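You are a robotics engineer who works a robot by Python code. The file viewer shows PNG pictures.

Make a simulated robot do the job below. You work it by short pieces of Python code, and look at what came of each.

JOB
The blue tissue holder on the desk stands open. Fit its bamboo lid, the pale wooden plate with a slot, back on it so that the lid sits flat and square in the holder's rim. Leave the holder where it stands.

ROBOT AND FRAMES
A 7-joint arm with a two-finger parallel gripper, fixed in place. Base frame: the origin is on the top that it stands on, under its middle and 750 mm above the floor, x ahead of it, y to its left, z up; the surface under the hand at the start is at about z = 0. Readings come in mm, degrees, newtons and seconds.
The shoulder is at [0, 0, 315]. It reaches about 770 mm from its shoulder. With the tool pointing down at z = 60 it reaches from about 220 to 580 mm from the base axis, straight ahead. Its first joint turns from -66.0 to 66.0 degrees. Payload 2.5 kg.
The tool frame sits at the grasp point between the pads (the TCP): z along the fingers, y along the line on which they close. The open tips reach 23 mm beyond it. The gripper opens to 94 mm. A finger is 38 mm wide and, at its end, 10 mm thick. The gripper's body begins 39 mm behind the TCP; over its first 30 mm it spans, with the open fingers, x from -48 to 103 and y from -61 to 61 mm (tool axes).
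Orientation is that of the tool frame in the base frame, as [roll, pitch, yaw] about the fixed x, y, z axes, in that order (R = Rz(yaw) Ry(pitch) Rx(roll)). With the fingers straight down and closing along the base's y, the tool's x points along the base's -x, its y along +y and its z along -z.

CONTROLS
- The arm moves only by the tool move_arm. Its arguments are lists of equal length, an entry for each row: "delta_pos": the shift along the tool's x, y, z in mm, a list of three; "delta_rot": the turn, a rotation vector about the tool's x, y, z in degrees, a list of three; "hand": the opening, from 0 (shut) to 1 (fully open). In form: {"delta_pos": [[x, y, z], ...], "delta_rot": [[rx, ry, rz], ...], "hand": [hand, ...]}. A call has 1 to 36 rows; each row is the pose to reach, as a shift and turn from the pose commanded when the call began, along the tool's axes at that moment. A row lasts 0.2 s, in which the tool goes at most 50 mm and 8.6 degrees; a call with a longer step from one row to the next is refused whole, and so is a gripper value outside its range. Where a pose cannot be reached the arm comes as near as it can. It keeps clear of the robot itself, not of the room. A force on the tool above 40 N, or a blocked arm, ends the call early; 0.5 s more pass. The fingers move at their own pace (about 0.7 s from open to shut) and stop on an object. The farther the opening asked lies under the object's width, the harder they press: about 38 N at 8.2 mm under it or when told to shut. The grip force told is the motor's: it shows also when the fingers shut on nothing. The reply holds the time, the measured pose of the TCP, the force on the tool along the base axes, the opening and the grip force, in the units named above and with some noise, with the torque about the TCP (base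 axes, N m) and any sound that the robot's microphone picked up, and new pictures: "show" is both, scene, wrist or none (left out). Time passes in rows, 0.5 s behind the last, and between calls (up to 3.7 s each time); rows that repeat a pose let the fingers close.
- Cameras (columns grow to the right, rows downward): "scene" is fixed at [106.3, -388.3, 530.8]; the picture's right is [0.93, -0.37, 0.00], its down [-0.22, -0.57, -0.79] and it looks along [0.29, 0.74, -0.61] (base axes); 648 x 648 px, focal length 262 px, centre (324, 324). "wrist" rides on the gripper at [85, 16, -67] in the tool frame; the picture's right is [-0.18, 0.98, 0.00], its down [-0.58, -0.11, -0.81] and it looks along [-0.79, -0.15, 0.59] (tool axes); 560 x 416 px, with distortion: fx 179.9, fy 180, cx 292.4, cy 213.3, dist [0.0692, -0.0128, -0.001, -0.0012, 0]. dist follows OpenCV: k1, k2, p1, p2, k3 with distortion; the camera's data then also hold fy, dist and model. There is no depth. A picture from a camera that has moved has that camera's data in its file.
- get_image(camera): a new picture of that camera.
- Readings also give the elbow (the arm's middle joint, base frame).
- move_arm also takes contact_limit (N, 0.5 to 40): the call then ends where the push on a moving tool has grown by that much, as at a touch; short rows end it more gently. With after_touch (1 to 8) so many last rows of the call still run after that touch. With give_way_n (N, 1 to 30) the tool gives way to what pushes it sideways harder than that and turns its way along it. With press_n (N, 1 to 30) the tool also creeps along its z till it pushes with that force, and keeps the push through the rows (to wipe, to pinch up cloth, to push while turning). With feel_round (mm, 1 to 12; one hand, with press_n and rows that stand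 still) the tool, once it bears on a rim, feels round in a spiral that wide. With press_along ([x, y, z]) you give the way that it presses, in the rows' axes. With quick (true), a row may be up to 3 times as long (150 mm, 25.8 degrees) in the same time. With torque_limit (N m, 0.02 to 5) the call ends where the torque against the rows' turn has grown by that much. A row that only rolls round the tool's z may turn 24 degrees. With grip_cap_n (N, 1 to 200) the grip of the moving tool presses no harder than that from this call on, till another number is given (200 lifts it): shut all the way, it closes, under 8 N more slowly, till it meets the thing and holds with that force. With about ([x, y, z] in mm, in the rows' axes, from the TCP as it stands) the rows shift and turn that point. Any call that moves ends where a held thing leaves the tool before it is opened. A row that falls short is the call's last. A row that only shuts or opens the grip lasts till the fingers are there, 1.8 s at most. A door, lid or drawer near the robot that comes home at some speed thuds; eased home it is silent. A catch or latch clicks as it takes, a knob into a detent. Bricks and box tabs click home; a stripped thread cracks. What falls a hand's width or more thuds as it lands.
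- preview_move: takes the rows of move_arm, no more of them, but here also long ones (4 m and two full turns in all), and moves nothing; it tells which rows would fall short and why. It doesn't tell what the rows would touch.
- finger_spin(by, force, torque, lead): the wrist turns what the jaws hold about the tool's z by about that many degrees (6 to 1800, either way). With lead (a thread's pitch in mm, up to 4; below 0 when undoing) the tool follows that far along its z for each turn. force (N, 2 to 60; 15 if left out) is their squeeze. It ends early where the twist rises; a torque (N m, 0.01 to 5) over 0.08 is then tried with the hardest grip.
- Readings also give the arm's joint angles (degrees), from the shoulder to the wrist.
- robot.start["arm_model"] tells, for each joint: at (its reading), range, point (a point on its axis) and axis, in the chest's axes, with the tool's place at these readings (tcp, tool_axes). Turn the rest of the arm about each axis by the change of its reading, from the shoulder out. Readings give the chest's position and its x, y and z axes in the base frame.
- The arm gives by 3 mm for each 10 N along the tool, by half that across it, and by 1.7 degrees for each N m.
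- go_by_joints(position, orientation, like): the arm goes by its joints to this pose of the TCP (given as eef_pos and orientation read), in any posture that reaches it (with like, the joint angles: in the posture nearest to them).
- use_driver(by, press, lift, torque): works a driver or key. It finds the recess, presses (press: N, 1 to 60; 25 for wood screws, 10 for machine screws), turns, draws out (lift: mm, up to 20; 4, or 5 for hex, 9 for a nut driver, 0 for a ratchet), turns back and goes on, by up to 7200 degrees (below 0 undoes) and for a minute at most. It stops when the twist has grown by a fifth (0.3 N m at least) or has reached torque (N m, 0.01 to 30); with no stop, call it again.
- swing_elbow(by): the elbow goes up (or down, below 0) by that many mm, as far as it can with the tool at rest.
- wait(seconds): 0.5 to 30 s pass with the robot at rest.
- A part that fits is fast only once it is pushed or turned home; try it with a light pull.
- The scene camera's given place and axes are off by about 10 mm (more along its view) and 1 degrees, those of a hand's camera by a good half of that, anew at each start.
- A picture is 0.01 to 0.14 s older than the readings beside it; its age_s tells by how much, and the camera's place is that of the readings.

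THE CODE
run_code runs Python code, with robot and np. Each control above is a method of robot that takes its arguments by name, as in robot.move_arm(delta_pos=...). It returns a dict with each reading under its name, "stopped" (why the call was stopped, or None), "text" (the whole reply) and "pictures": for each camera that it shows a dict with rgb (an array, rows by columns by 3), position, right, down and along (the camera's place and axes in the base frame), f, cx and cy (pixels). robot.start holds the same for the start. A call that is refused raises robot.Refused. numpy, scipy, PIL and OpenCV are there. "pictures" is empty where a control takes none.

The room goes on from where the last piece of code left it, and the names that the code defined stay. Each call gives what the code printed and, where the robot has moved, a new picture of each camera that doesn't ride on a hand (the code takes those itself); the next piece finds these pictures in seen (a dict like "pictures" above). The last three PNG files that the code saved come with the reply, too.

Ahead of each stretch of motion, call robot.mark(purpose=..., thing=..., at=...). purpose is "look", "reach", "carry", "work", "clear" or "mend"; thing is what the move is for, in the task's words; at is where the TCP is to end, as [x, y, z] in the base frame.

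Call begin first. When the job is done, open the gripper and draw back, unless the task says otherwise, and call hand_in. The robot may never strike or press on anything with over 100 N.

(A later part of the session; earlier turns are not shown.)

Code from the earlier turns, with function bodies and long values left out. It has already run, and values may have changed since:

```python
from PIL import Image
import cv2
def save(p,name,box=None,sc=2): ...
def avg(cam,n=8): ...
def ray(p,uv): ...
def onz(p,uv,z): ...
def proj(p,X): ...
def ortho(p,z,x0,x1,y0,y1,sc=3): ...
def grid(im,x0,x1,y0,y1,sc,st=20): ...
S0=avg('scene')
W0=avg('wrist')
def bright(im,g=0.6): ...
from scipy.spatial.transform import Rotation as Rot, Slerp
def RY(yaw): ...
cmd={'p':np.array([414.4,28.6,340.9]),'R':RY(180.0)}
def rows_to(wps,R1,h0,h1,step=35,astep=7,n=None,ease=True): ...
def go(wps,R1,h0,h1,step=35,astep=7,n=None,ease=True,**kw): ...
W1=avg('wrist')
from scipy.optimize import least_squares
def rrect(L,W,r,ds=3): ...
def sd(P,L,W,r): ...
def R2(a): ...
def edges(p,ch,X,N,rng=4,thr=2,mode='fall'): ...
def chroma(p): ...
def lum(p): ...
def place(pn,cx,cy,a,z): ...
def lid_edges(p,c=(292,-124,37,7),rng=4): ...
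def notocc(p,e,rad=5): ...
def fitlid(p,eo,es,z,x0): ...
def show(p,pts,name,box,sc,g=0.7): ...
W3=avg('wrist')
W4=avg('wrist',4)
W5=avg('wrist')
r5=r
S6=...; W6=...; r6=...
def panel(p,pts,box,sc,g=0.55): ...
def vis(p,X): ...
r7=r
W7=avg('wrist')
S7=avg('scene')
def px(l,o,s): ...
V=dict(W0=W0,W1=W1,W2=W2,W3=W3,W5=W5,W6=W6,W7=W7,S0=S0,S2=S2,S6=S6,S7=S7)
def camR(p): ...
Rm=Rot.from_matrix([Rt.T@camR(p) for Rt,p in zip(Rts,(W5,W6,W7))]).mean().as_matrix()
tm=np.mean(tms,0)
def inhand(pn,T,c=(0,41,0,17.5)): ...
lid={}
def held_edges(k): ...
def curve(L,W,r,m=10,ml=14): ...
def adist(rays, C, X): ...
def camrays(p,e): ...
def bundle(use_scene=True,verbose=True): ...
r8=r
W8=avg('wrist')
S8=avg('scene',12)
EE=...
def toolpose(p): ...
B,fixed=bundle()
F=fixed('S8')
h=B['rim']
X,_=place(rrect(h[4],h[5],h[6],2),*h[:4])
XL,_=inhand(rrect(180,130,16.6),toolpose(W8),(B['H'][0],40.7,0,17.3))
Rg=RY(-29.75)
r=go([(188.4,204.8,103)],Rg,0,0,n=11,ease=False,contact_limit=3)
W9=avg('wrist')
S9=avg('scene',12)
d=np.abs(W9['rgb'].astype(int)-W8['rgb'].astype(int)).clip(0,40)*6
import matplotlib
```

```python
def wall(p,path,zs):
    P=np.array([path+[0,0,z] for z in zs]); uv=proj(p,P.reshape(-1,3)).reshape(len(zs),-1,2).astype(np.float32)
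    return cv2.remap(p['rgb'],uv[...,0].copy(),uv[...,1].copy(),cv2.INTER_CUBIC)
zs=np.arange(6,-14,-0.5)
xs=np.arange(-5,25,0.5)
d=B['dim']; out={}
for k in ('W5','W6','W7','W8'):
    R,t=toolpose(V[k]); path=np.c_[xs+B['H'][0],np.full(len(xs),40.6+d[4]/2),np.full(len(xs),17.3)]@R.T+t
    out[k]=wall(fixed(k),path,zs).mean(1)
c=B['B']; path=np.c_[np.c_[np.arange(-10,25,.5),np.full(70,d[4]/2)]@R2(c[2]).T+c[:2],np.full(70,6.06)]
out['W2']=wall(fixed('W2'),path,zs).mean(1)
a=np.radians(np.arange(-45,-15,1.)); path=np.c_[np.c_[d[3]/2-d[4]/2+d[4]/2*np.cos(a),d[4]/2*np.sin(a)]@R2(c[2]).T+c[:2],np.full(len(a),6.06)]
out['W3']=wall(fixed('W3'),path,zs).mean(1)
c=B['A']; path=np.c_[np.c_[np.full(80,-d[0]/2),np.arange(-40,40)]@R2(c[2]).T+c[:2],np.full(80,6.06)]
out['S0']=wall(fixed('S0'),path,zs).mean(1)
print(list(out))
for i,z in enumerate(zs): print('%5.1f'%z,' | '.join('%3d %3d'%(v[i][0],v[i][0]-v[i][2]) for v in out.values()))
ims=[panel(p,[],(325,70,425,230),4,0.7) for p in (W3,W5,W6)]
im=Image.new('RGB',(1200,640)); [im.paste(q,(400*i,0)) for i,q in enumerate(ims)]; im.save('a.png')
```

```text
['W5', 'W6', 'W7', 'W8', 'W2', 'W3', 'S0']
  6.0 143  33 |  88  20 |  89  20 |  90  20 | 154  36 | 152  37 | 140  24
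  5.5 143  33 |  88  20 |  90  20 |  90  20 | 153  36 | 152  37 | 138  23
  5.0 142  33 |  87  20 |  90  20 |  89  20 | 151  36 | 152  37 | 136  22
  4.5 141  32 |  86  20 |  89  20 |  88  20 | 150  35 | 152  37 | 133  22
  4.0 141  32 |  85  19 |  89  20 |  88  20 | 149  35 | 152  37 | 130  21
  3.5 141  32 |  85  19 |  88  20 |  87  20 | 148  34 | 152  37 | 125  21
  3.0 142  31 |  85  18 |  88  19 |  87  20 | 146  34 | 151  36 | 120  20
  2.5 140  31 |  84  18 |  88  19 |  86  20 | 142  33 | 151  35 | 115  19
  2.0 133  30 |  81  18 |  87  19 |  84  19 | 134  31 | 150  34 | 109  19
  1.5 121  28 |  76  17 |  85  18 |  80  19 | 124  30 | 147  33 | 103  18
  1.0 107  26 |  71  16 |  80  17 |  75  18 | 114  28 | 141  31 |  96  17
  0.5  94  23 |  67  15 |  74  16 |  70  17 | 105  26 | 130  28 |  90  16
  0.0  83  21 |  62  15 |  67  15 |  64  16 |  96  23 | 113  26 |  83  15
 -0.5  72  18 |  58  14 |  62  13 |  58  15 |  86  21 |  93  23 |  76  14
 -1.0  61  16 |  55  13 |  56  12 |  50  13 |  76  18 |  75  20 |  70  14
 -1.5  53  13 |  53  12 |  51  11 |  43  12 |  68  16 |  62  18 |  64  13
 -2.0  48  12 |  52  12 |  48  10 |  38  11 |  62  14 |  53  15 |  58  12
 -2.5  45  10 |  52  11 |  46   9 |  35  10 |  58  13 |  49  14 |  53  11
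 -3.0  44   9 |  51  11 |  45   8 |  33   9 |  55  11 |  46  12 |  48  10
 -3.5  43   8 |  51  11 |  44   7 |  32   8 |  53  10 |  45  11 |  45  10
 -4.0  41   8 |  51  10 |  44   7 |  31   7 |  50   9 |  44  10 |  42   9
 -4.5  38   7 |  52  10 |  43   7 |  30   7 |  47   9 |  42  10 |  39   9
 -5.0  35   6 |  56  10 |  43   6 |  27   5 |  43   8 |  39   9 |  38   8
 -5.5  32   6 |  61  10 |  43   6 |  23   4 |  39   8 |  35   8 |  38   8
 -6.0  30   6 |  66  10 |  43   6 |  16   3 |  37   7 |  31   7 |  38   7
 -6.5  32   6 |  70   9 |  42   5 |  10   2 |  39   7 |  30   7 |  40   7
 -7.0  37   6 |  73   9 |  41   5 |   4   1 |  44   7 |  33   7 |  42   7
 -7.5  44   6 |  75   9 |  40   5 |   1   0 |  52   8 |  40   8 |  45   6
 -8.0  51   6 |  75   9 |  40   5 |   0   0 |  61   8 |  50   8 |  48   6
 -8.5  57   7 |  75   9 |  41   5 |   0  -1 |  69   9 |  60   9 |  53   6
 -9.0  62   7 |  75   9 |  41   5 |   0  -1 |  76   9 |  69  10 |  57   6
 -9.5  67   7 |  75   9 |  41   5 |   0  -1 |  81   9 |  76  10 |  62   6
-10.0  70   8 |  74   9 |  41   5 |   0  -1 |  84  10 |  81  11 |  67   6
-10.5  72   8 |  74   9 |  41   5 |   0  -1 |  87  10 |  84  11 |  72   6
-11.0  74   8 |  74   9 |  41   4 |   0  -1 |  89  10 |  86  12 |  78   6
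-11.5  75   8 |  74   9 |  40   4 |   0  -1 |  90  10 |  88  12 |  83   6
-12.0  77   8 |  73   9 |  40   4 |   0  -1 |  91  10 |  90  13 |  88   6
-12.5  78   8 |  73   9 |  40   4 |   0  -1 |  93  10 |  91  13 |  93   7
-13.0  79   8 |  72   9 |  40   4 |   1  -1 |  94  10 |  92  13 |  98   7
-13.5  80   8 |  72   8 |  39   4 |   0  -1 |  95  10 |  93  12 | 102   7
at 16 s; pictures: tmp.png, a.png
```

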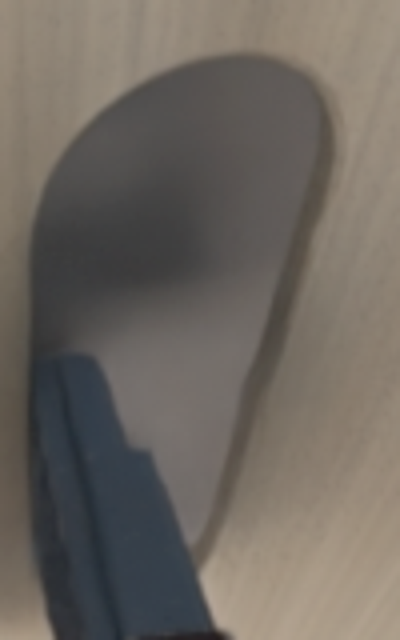

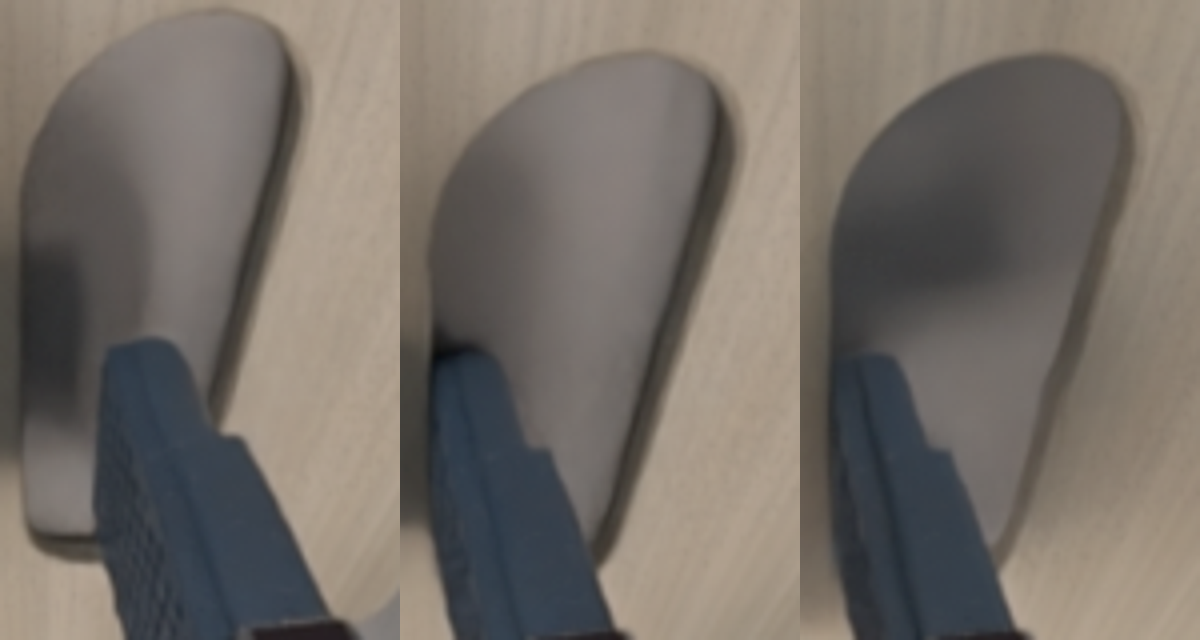

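```python
de={}
for k in ('W0','W1','W2','W3','W5','S0'):
    p=fixed(k); t=np.arange(-250,330,6.); u=np.array([np.cos(np.radians(44.3)),np.sin(np.radians(44.3)),0]); n=np.array([u[1],-u[0],0])
    X=np.array([326,-243,0])+t[:,None]*u
    e,i=edges(p,p['rgb'][...,0].astype(float),X,np.tile(n,(len(X),1)),rng=7,thr=4)
    if k[0]=='W': e=e[~((e[:,0]>180)&(e[:,0]<275)&(e[:,1]>168))&(e[:,1]<245)&(e[:,0]<355)]
    de[k]=e
    for z in (0,-4):
        P=onz(p,e,z)-[326,-243,0]; r_=least_squares(lambda x:P@n-x[0]-x[1]*(P@u-60),[0,0],loss='cauchy',f_scale=0.7)
        print(k,len(e),z,r_.x.round(3),np.median(abs(r_.fun)).round(2),(P@u).min().round(),(P@u).max().round())
im=Image.new('RGB',(1280,640))
for i,(p,a,b) in enumerate(((W0,200,362),(W1,212,340),(W4,218,335),(W7,227,322))):
    im.paste(panel(p,[],(a,168,a+40,208),8,0.5),(320*i,0)); im.paste(panel(p,[],(b,145,b+40,185),8,0.5),(320*i,320))
im.save('a.png')
```

```text
W0 55 0 [-2.925 -0.013] 0.2 3.0 326.0
W0 55 -4 [-0.947 -0.013] 0.2 1.0 327.0
W1 35 0 [-2.856 -0.013] 0.13 -16.0 186.0
W1 35 -4 [-0.456 -0.013] 0.13 -16.0 189.0
W2 20 0 [-4.668 -0.017] 0.22 -17.0 95.0
W2 20 -4 [ 1.131 -0.017] 0.23 -16.0 99.0
W3 22 0 [-4.248 -0.014] 0.2 -35.0 89.0
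W3 22 -4 [ 2.941 -0.014] 0.2 -34.0 95.0
W5 19 0 [-5.026 -0.013] 0.13 -29.0 76.0
W5 19 -4 [ 2.991 -0.013] 0.14 -28.0 82.0
S0 92 0 [-1.636 -0.013] 0.24 -219.0 325.0
S0 92 -4 [-1.256 -0.013] 0.24 -219.0 330.0
at 16 s; pictures: tmp.png, a.png
```

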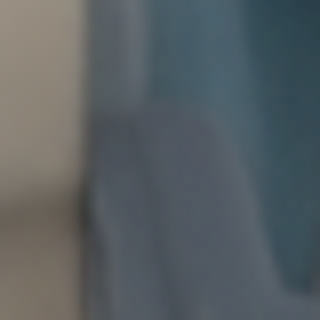

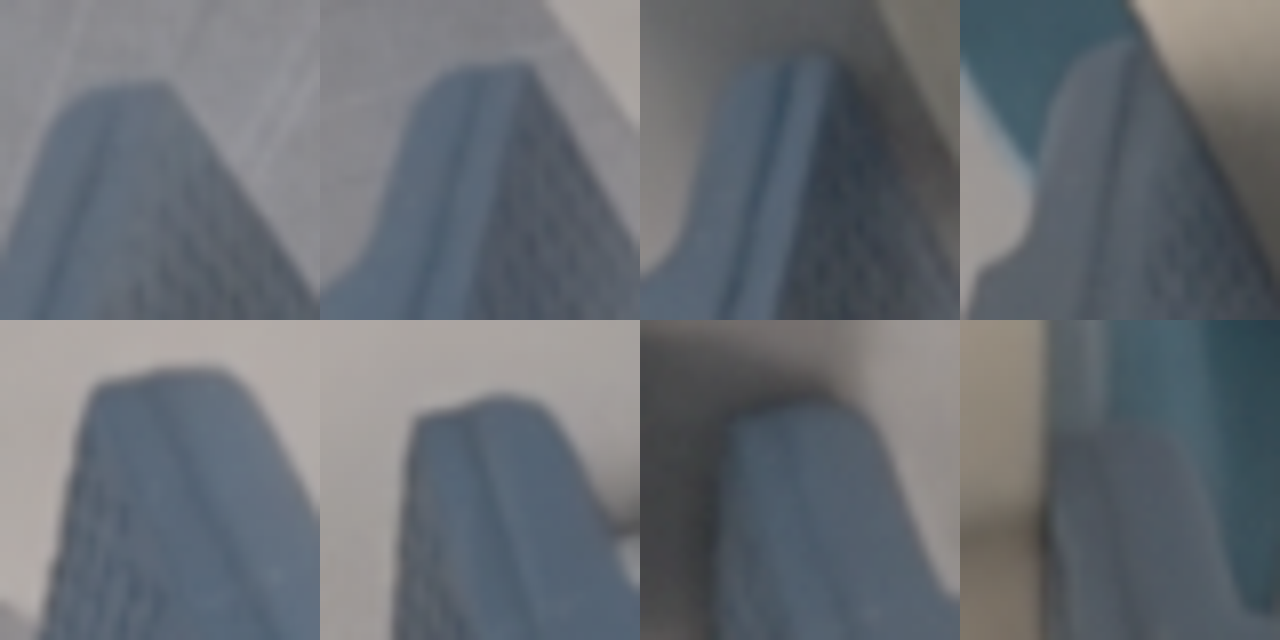

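```python
zs=np.arange(8,-17,-1.); out={}
def hp(k,xs,y,T=None):
    R,t=toolpose(V['W'+k[1:]]); return np.c_[xs+B['H'][0],np.full(len(xs),40.6+y),np.full(len(xs),17.3)]@R.T+t
V.update(W9=W9,S9=S9)
out['S6 edge']=wall(fixed('S6'),hp('S6',np.arange(20,70.),65.1),zs).mean(1)
out['S6 edge/blue']=wall(fixed('S6'),hp('S6',np.arange(-70,-20.),65.1),zs).mean(1)
out['S7 edge']=wall(fixed('S7'),hp('S7',np.arange(35,72.),65.1),zs).mean(1)
out['S7 edge/blue']=wall(fixed('S7'),hp('S7',np.arange(-70,10.),65.1),zs).mean(1)
out['S7 slotnear']=wall(fixed('S7'),hp('S7',np.arange(-30,10.),16.7),zs).mean(1)
out['S6 slot']=wall(fixed('S6'),hp('S6',np.arange(20,33.),-16.7),zs).mean(1)
out['S8']=wall(fixed('S8'),hp('S8',np.arange(-60,60.),65.1),zs).mean(1)
out['S9']=wall(fixed('S9'),hp('S9',np.arange(-60,60.),65.1),zs).mean(1)
out['S8@9']=wall(fixed('S8'),hp('S9',np.arange(-60,60.),65.1),zs).mean(1)
out['S0@9']=wall(fixed('S0'),hp('S9',np.arange(-85,-50.),65.1),zs).mean(1)
print(list(out))
for i,z in enumerate(zs): print('%5.1f'%z,' | '.join('%3d %3d'%(v[i][0],v[i][2]) for v in out.values()))
a=panel(S6,[],(265,330,375,385),10,0.7); b=panel(S7,[],(245,310,355,365),10,0.7)
im=Image.new('RGB',(1100,1100)); im.paste(a,(0,0)); im.paste(b,(0,550)); im.save('a.png')
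```

```text
['S6 edge', 'S6 edge/blue', 'S7 edge', 'S7 edge/blue', 'S7 slotnear', 'S6 slot', 'S8', 'S9', 'S8@9', 'S0@9']
  8.0 136 108 | 143 114 | 132 105 | 131 104 |  11  31 |  86  70 | 122  94 | 122  95 | 110  89 |  36  62
  7.0 140 113 | 145 117 | 135 109 | 133 107 |  11  29 |  86  70 | 124  97 | 124  97 |  94  75 |  36  62
  6.0 143 116 | 147 119 | 136 111 | 135 110 |  11  27 |  85  70 | 127 100 | 125  99 |  75  60 |  35  62
  5.0 142 116 | 145 120 | 135 110 | 134 111 |  12  26 |  83  68 | 129 103 | 123  99 |  57  44 |  35  62
  4.0 136 112 | 139 115 | 128 105 | 129 108 |  17  28 |  79  65 | 128 103 | 118  95 |  39  30 |  35  62
  3.0 125 103 | 126 106 | 115  94 | 118 100 |  27  33 |  73  60 | 123  99 | 109  88 |  23  17 |  35  62
  2.0 110  90 | 108  91 | 100  81 | 102  87 |  39  42 |  66  54 | 111  90 |  96  77 |  11   8 |  35  62
  1.0  96  79 |  86  74 |  85  70 |  82  71 |  54  53 |  60  49 |  96  77 |  80  65 |   3   3 |  35  62
  0.0  84  70 |  65  58 |  76  62 |  62  56 |  69  64 |  54  45 |  78  62 |  64  52 |   0   2 |  37  62
 -1.0  76  64 |  47  46 |  72  62 |  45  43 |  81  73 |  51  42 |  59  46 |  48  41 |   0   4 |  38  64
 -2.0  72  63 |  33  37 |  74  65 |  31  35 |  90  78 |  48  41 |  41  31 |  35  32 |   1   9 |  40  65
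 -3.0  72  65 |  25  33 |  78  71 |  23  31 |  94  80 |  45  39 |  24  18 |  25  26 |   5  16 |  41  65
 -4.0  73  67 |  20  32 |  82  76 |  18  30 |  96  79 |  43  38 |  12   8 |  19  24 |   9  23 |  41  64
 -5.0  75  70 |  18  33 |  84  80 |  17  32 |  96  78 |  40  36 |   3   3 |  16  25 |  13  29 |  40  62
 -6.0  76  71 |  18  36 |  84  81 |  17  35 |  97  78 |  37  35 |   0   1 |  15  27 |  17  34 |  37  58
 -7.0  76  72 |  19  38 |  83  80 |  18  37 |  99  78 |  36  34 |   0   3 |  16  31 |  19  38 |  34  54
 -8.0  75  71 |  19  39 |  81  78 |  18  38 | 102  80 |  36  35 |   1   8 |  17  34 |  19  39 |  31  50
 -9.0  74  71 |  19  40 |  80  77 |  18  39 | 105  82 |  37  37 |   4  15 |  17  37 |  19  40 |  28  47
-10.0  73  70 |  18  40 |  78  75 |  17  39 | 108  85 |  40  40 |   9  22 |  18  38 |  19  40 |  27  44
-11.0  73  69 |  18  40 |  76  73 |  17  39 | 111  87 |  44  43 |  13  29 |  18  39 |  18  40 |  26  42
-12.0  72  68 |  17  40 |  75  71 |  17  39 | 114  89 |  47  47 |  16  34 |  17  39 |  18  40 |  26  42
-13.0  71  68 |  17  40 |  73  70 |  17  39 | 117  92 |  51  51 |  18  37 |  17  39 |  18  40 |  26  41
-14.0  71  67 |  17  39 |  71  68 |  17  39 | 120  94 |  55  55 |  19  39 |  17  39 |  18  40 |  26  41
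-15.0  70  66 |  17  39 |  70  66 |  17  39 | 122  96 |  59  58 |  19  40 |  17  39 |  17  40 |  25  40
-16.0  69  66 |  17  39 |  67  64 |  17  39 | 123  96 |  63  62 |  19  40 |  17  39 |  17  39 |  25  40
at 16 s; pictures: tmp.png, a.png
```

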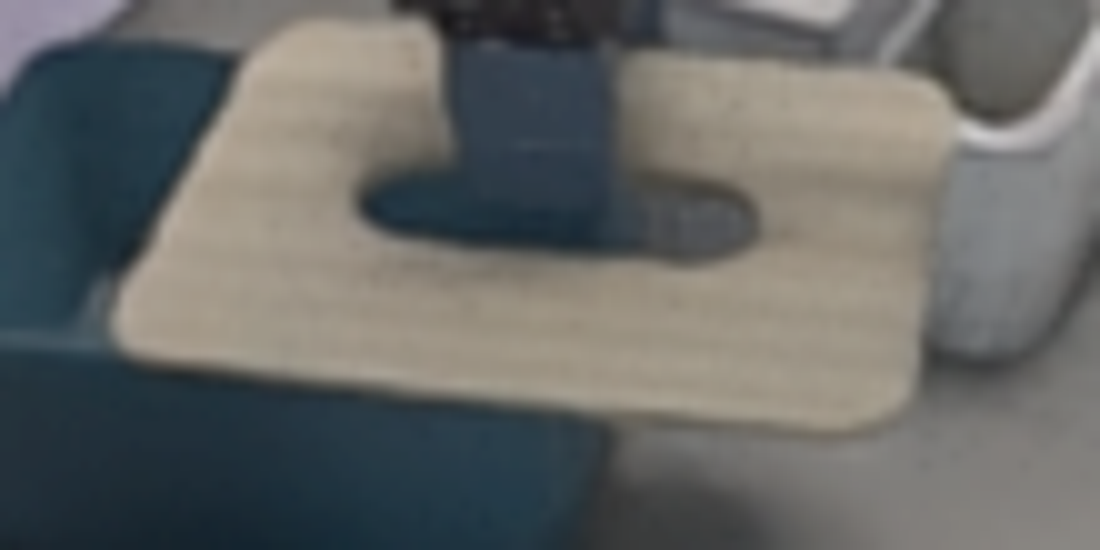

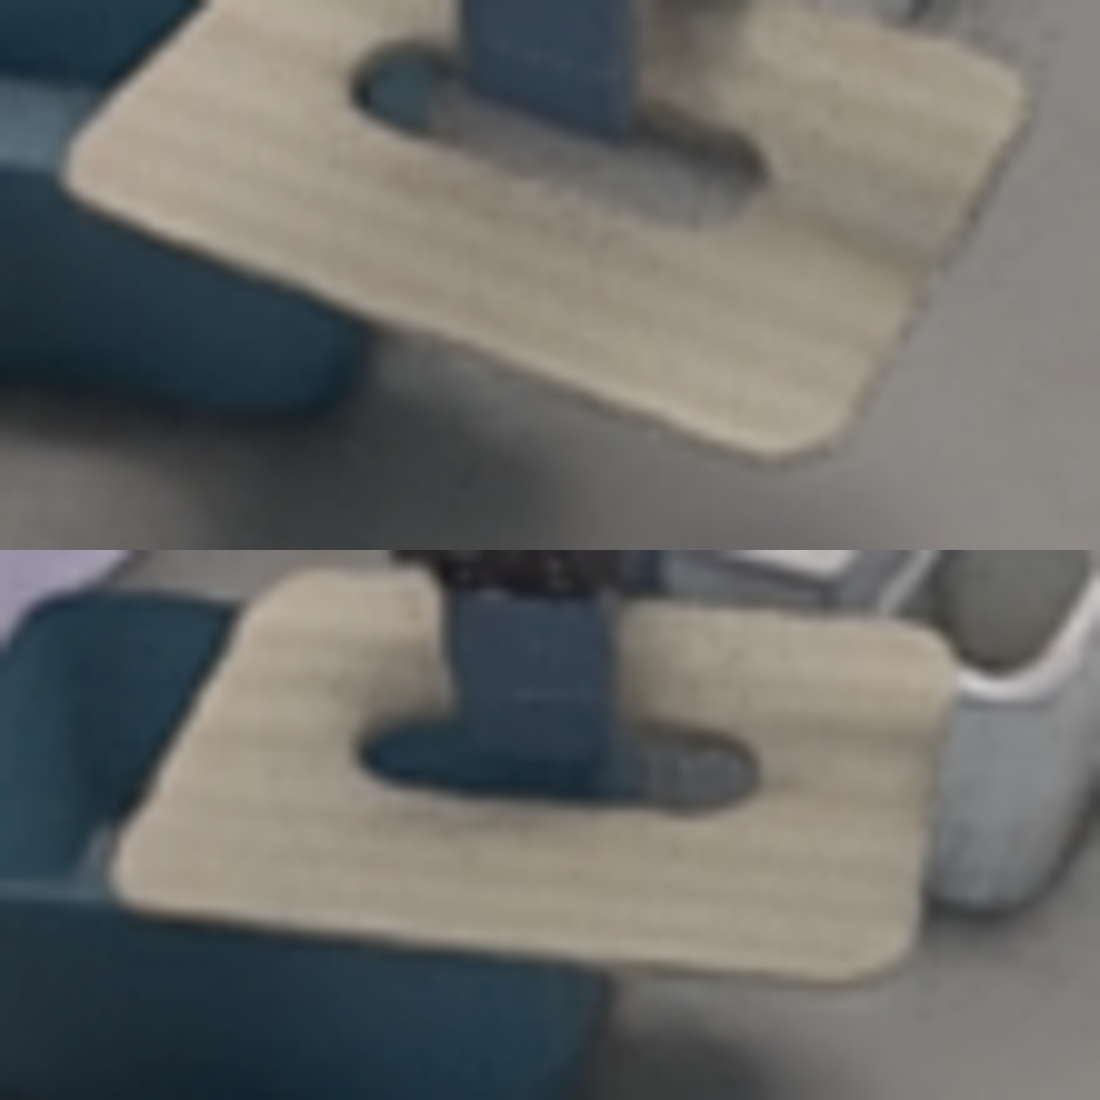

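```python
cmd['p']=np.array([188.55,204.65,110.0]); cmd['R']=RY(-29.7)
robot.mark(purpose='carry',thing='bamboo lid',at=[188.5,204.7,110])
r=robot.move_arm(delta_pos=[[0,0,0]],delta_rot=[[0,0,0]],hand=[0.61]); print(r['text']); r10=r
def snap(n,r):
    w=avg('wrist'); s=avg('scene',12); w['ee']=(r['eef_pos'],r['orientation']); V['W%d'%n]=w; V['S%d'%n]=s; return w,s
W10,S10=snap(10,r)
save(W10,'w.png',None,2); show(S10,[],'s.png',(220,300,325,380),10,0.7)
d=np.abs(W10['rgb'].astype(int)-W9['rgb'].astype(int)).clip(0,40)*6
save(d.astype(np.uint8),'d.png',(140,0,560,280),sc=2)
```

```text
clock: 17.0
eef_pos: [188.8, 205.2, 110.4]
orientation: [-179.9, 0.1, -29.6]
contact_force: [-0.8, 0.3, 0.7]
mean force: [-0.05, -0.06, 0.2]
wrist_torque: [-0.01, 0.02, -0.02]
width: 56.4
gripper_force: 0.0
joint angles: [-24.9, 31.8, 24.3, 135.0, -39.3, 19.8, -66.9]
elbow: [159.1, 86.5, 556.0]
joints allow a turn about the tool's z of: [300.0, -130.0]
chest position: [0.5, -0.1, 315.5]
chest axes: [[1.0, 0.0, 0.0], [0.0, 1.0, 0.0], [0.0, 0.0, 1.0]]
at 17 s; pictures: scene, w.png, s.png, d.png
```

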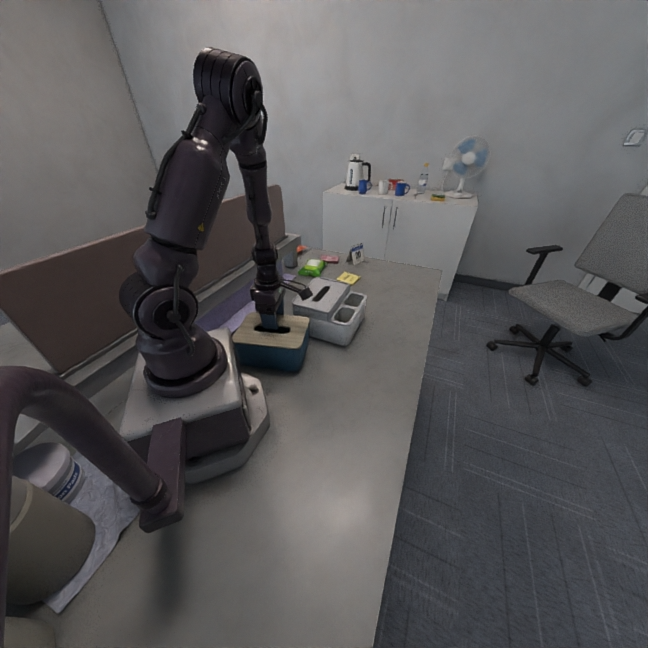

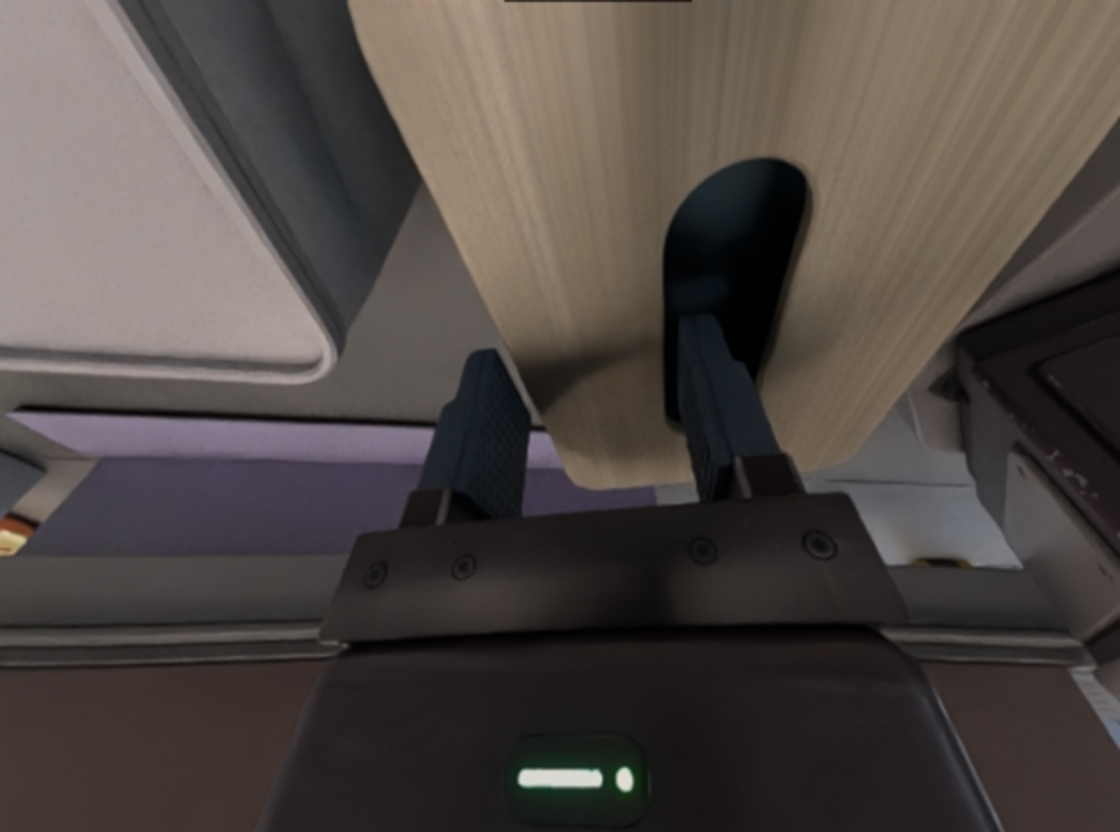

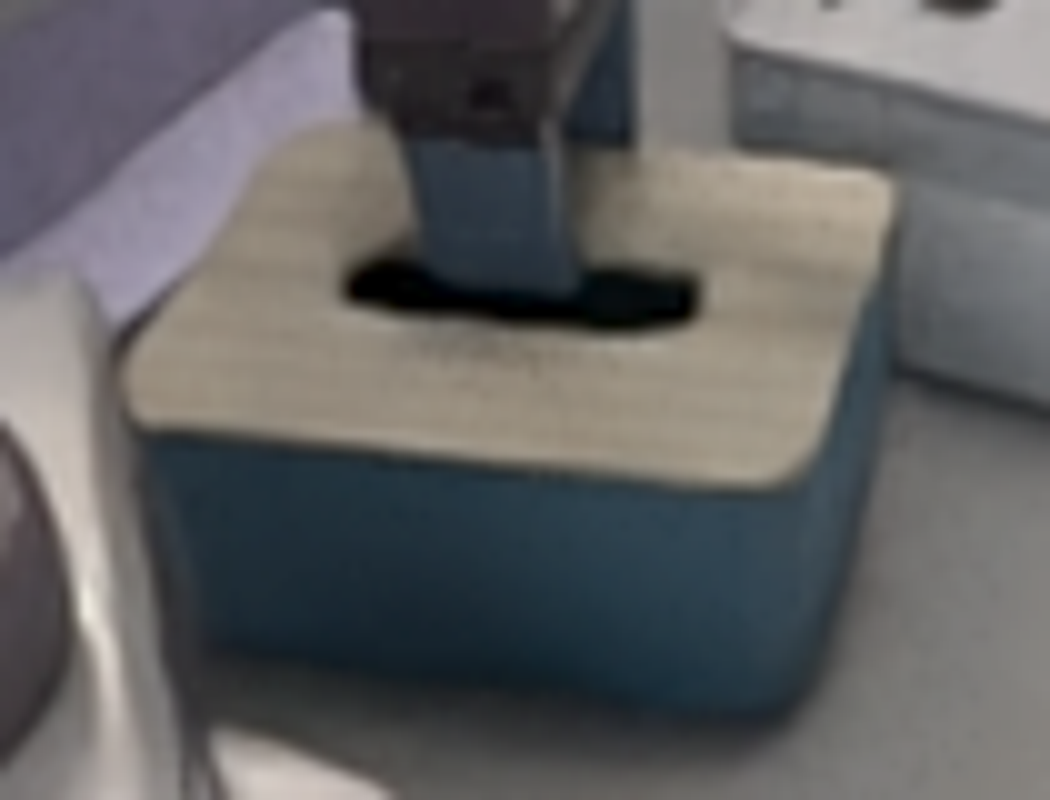

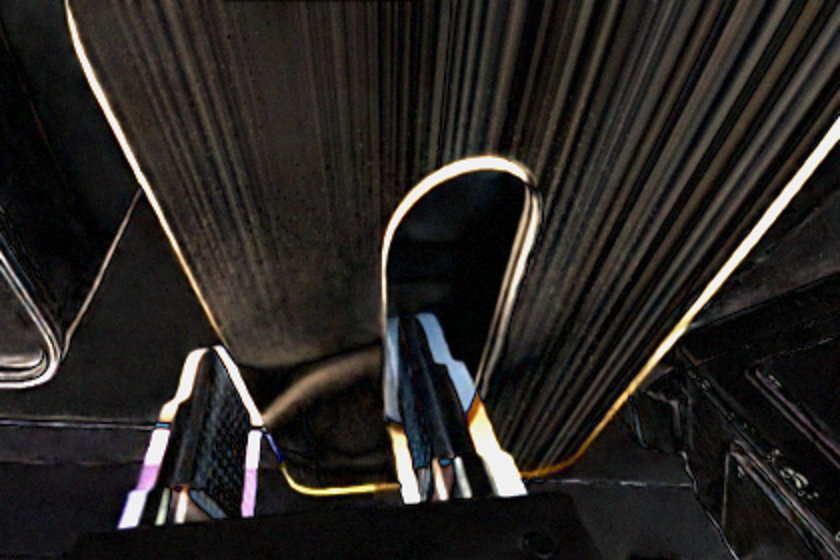

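```python
rvm=lambda v: Rot.from_rotvec(v,degrees=True).as_matrix()
def wfix(p):
    R,t=toolpose(p); Rc=R@Rm@rvm(B['wr']); q=dict(p); q.update(position=t+R@(tm+B['wt']),right=Rc[:,0],down=Rc[:,1],along=Rc[:,2]); return q
D=B['dim']
def lidpose(p,z0,name=None,maskfn=None,rng=4):
    q=wfix(p); x=np.array([173.8,166.8,z0,0,0,-29.6])
    Po,No=rrect(*D[:3],1.5); Ps,Ns=rrect(D[3],D[4],D[4]/2-.01,1.5)
    z3=lambda P:np.c_[P,np.zeros(len(P))]
    Rof=lambda x:Rot.from_euler('xyz',x[3:],degrees=True).as_matrix()
    for it in range(2):
        R=Rof(x)
        eo,io=edges(q,chroma(q),z3(Po)@R.T+x[:3],z3(No)@R.T,rng=rng,thr=1.5)
        es,i_s=edges(q,q['rgb'][...,0].astype(float),z3(Ps)@R.T+x[:3],z3(Ns)@R.T,mode='rise',rng=rng,thr=4)
        mo,ms=maskfn(eo,Po[io],es,Ps[i_s]); eo=eo[mo]; es=es[ms]
        ro=ray(q,eo); ro/=np.linalg.norm(ro,axis=1)[:,None]; rs=ray(q,es); rs/=np.linalg.norm(rs,axis=1)[:,None]
        f=lambda x:180*np.r_[adist(ro,q['position'],z3(curve(*D[:3]))@Rof(x).T+x[:3]),adist(rs,q['position'],z3(curve(D[3],D[4],D[4]/2))@Rof(x).T+x[:3])]
        s=least_squares(f,x,loss='cauchy',f_scale=0.4); x=s.x
    C=z3(np.array([(90,65),(-90,65),(-90,-65),(90,-65)]))@Rof(x).T+x[:3]
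    print(x.round(2),'res',np.median(abs(s.fun)).round(2),'corner z (far-right,far-left,near-left,near-right)',C[:,2].round(2))
    if name: show(q,[eo,es],name,(160,0,560,260),3,0.8)
    return x
mk=lambda eo,P,es,Ps:(~((P[:,1]>60)&(P[:,0]<25)&(P[:,0]>-40))&~((eo[:,0]>333)&(eo[:,0]<402)&(eo[:,1]>200)),(Ps[:,0]>22)&(Ps[:,1]>-10))
x9=lidpose(W9,93,None,mk); x10=lidpose(W10,90.5,'w.png',mk)
```

```text
[174.47 167.19  93.13   0.2   -0.07 -29.63] res 0.09 corner z (far-right,far-left,near-left,near-right) [93.48 93.24 92.79 93.02]
[175.07 166.53  90.43   0.2   -0.01 -29.58] res 0.12 corner z (far-right,far-left,near-left,near-right) [90.67 90.64 90.19 90.23]
at 17 s; pictures: w.png
```

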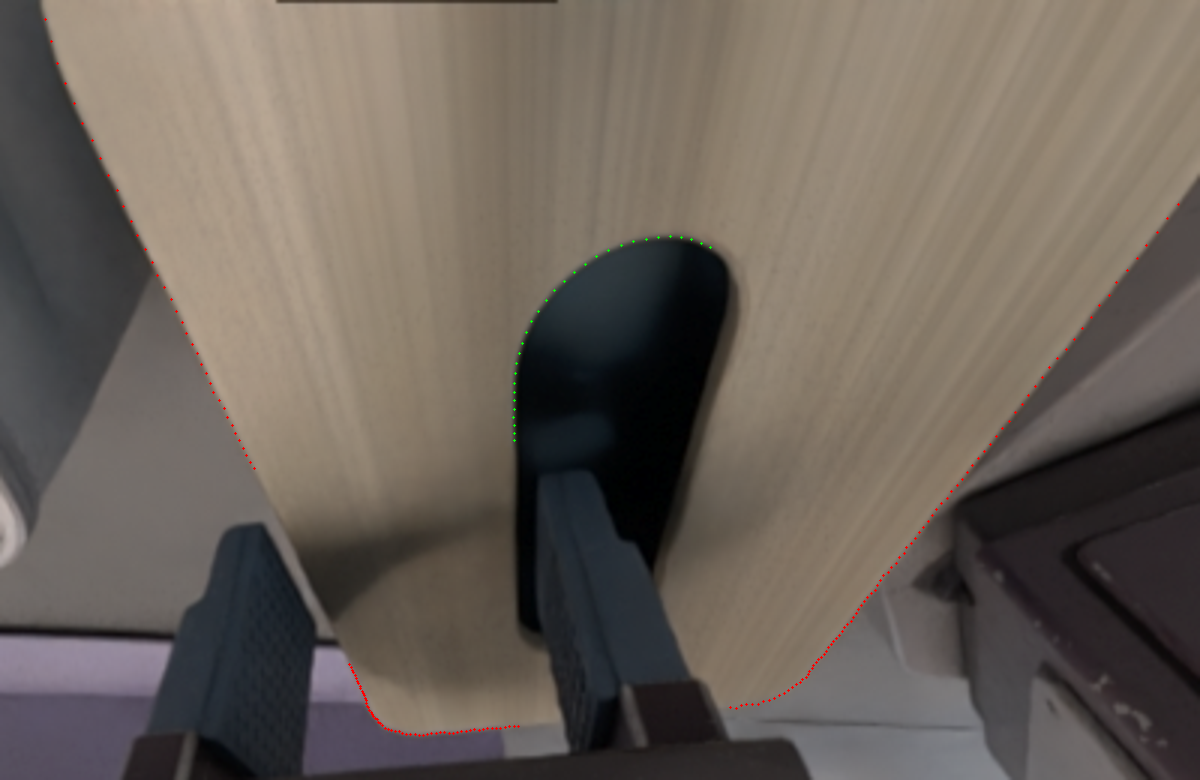

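```python
zs=np.arange(8,-14,-1.); F=fixed('S8')
def ne(x): xs=np.arange(-60,60.); return np.c_[np.c_[xs,np.full(len(xs),-65.1)]@R2(x[5]).T+x[:2],np.full(len(xs),x[2])]
o={'free':wall(fixed('S7'),hp('S7',np.arange(-70,10.),65.1),zs).mean(1),'S9':wall(dict(F,rgb=S9['rgb']),ne(x9),zs).mean(1),'S10':wall(dict(F,rgb=S10['rgb']),ne(x10),zs).mean(1)}
for i,z in enumerate(zs): print('%5.1f'%z,' | '.join('%3d %3d'%(v[i][0],v[i][2]) for v in o.values()))
a=panel(S0,[],(220,300,325,380),6,0.6); b=panel(S10,[],(220,300,325,380),6,0.6)
im=Image.new('RGB',(1260,480)); im.paste(a,(0,0)); im.paste(b,(630,0)); im.save('a.png')
print(robot.preview_move(**rows_to([(188.55,204.65,135),(215,205,215)],cmd['R'],.61,1))['text'])
```

```text
8.0 131 104 | 122  95 | 123  96
  7.0 133 107 | 124  97 | 125  99
  6.0 135 110 | 125  99 | 126 101
  5.0 134 111 | 123  98 | 124 101
  4.0 129 108 | 117  94 | 118  96
  3.0 118 100 | 107  87 | 106  87
  2.0 102  87 |  94  76 |  91  75
  1.0  82  71 |  78  63 |  73  62
  0.0  62  56 |  62  51 |  56  49
 -1.0  45  43 |  47  40 |  41  39
 -2.0  31  35 |  34  31 |  30  32
 -3.0  23  31 |  24  26 |  22  29
 -4.0  18  30 |  18  24 |  18  29
 -5.0  17  32 |  15  25 |  17  30
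 -6.0  17  35 |  15  28 |  16  33
 -7.0  18  37 |  16  31 |  17  35
 -8.0  18  38 |  17  35 |  17  37
 -9.0  18  39 |  17  37 |  17  38
-10.0  17  39 |  18  38 |  17  38
-11.0  17  39 |  18  39 |  17  39
-12.0  17  39 |  17  39 |  17  39
-13.0  17  39 |  17  39 |  17  39
every row is in reach
at 17 s; pictures: scene, tmp.png, a.png
```

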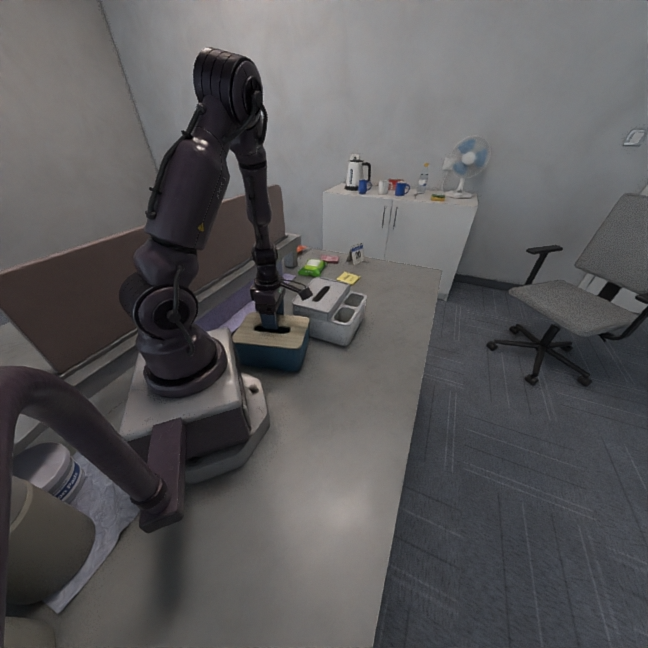

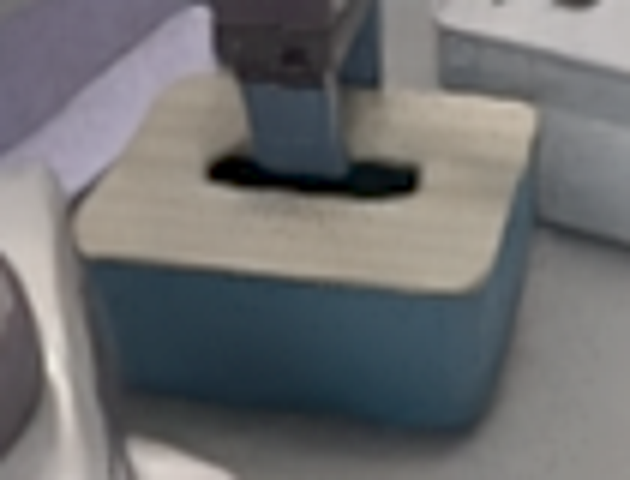

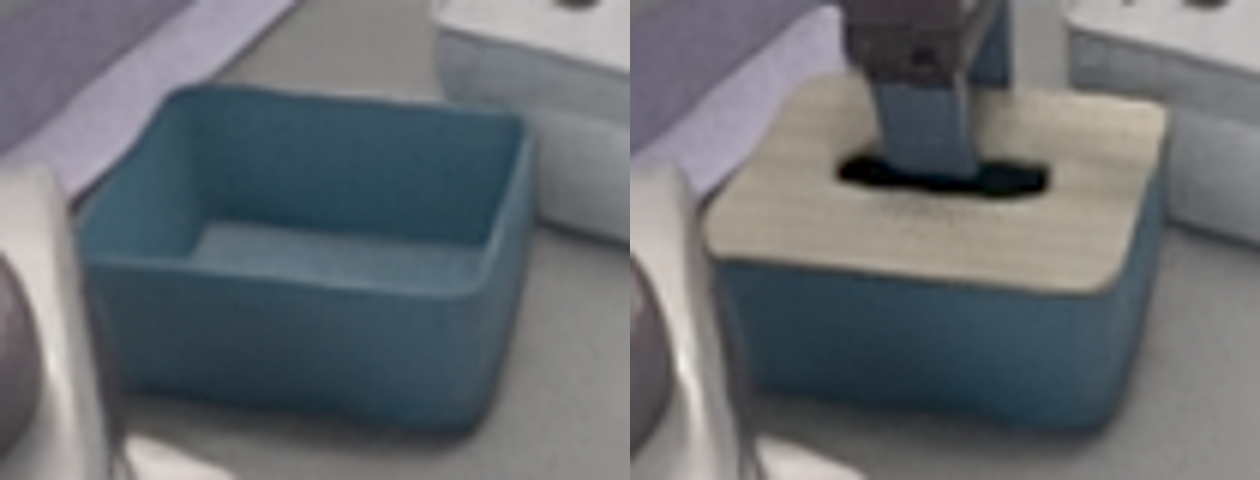

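```python
end=(250,170,205)
robot.mark(purpose='clear',thing='bamboo lid',at=list(end))
P=np.array([(188.55,204.65,118),(188.55,204.65,135),(196,200.5,158),(214,190,181),(236,178,198),end])
r=robot.move_arm(delta_pos=cmd['R'].inv().apply(P-cmd['p']).tolist(),delta_rot=[[0,0,0]]*6,hand=[.61,.61,.68,.8,.92,1]); print(r['text']); cmd['p']=np.array(end,float)
W11,S11=snap(11,r)
save(W11,'w.png',None,2); show(S11,[],'s.png',(220,300,325,380),10,0.7)
mk2=lambda eo,P,es,Ps:(~((eo[:,0]>360)&(eo[:,1]>148))&(P[:,0]<84),(Ps[:,0]>10)&(Ps[:,1]>-10))
x11=lidpose(W11,90.5,'w2.png',mk2)
```

```text
clock: 18.6
eef_pos: [249.8, 170.8, 205.8]
orientation: [-179.8, 0.0, -29.6]
contact_force: [1.3, -0.3, -0.3]
wrist_torque: [-0.02, 0.04, -0.01]
width: 94.0
gripper_force: 0.1
joint angles: [4.1, 18.3, 42.4, 128.9, -19.4, 38.9, -98.3]
elbow: [111.4, 13.8, 594.9]
joints allow a turn about the tool's z of: [300.0, -110.0]
chest position: [0.5, -0.1, 315.5]
chest axes: [[1.0, 0.0, 0.0], [0.0, 1.0, 0.0], [0.0, 0.0, 1.0]]
[175.39 166.34  90.41   0.12  -0.36 -29.62] res 0.1 corner z (far-right,far-left,near-left,near-right) [91.11 89.98 89.71 90.85]
at 19 s; pictures: scene, w.png, s.png, w2.png
```

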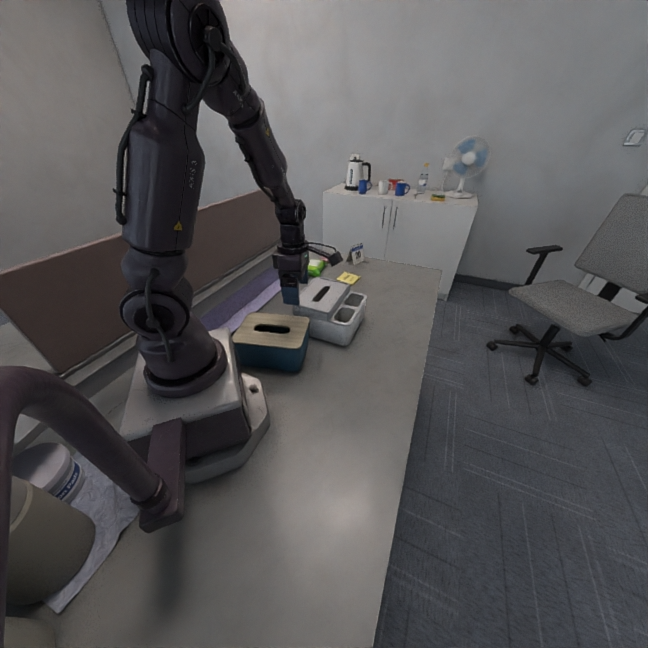

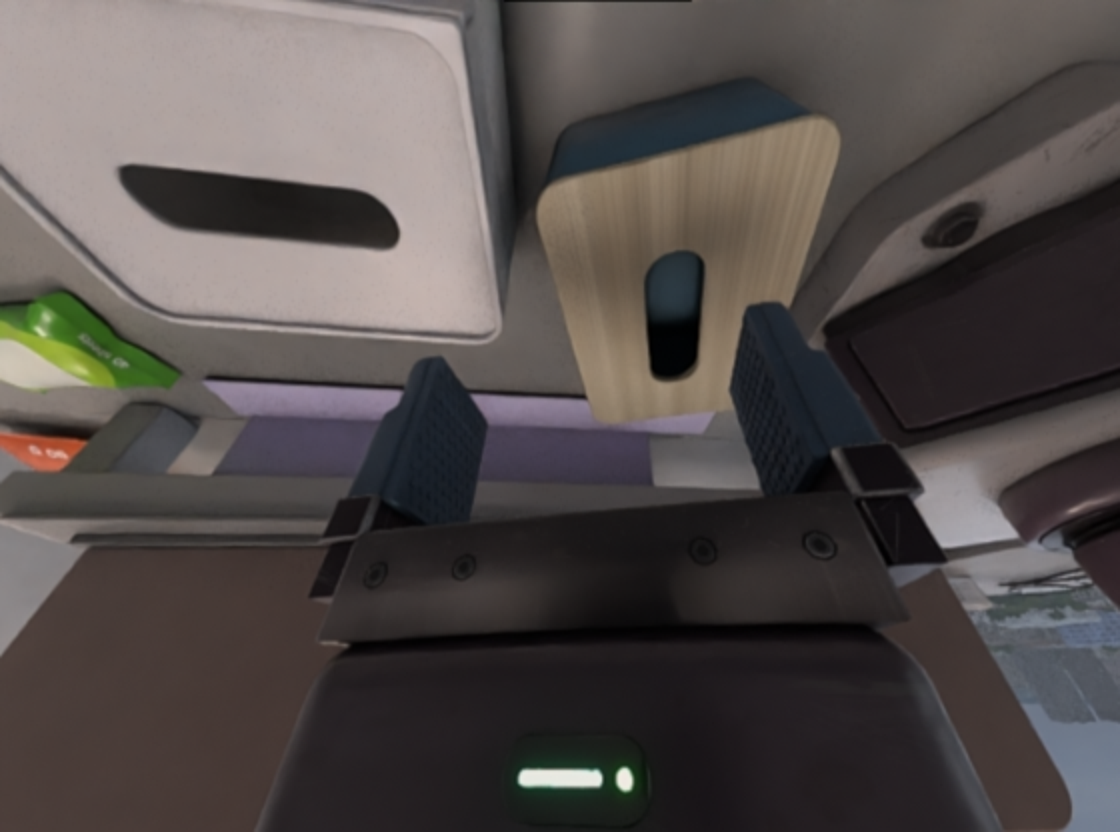

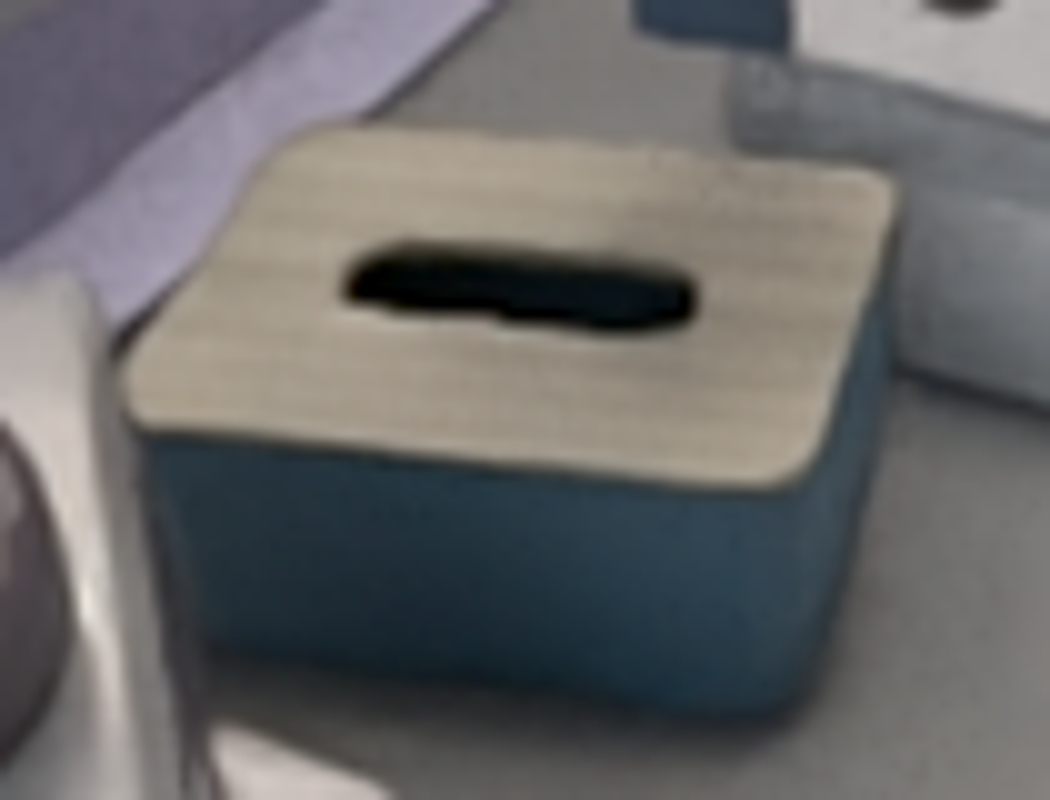

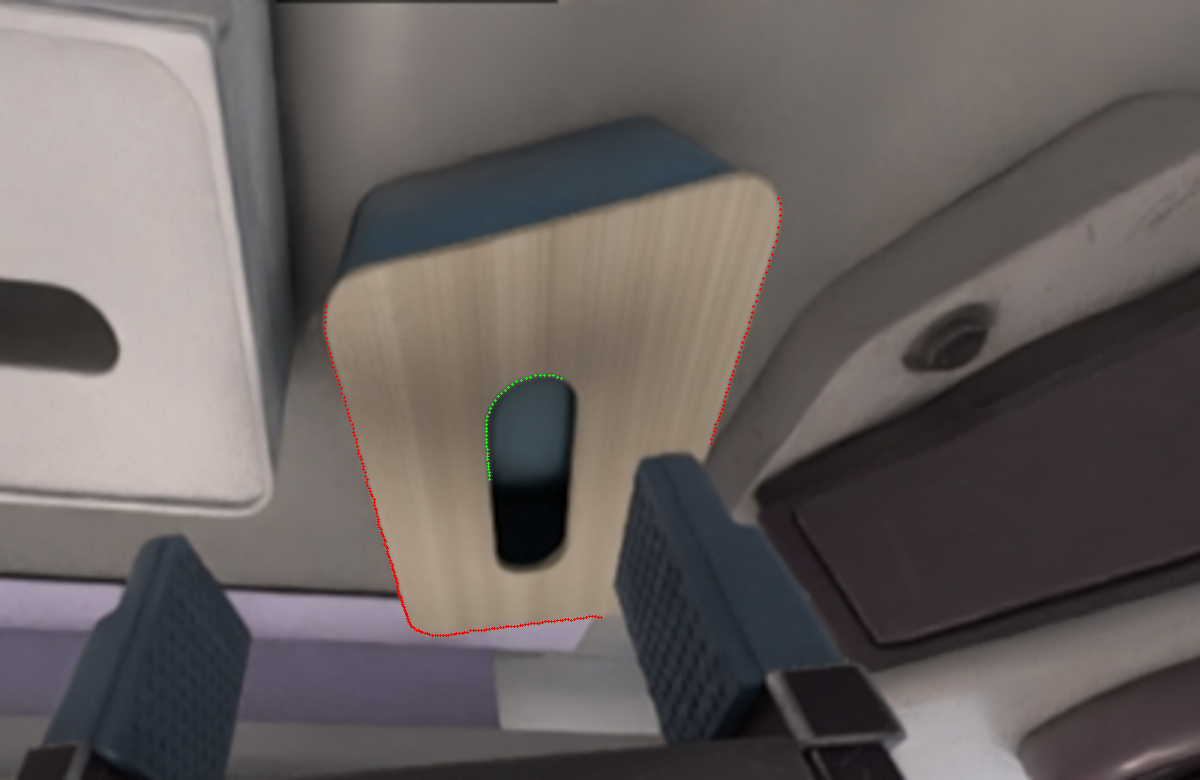

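Request:
hand_in()

```text
Handed in.
```

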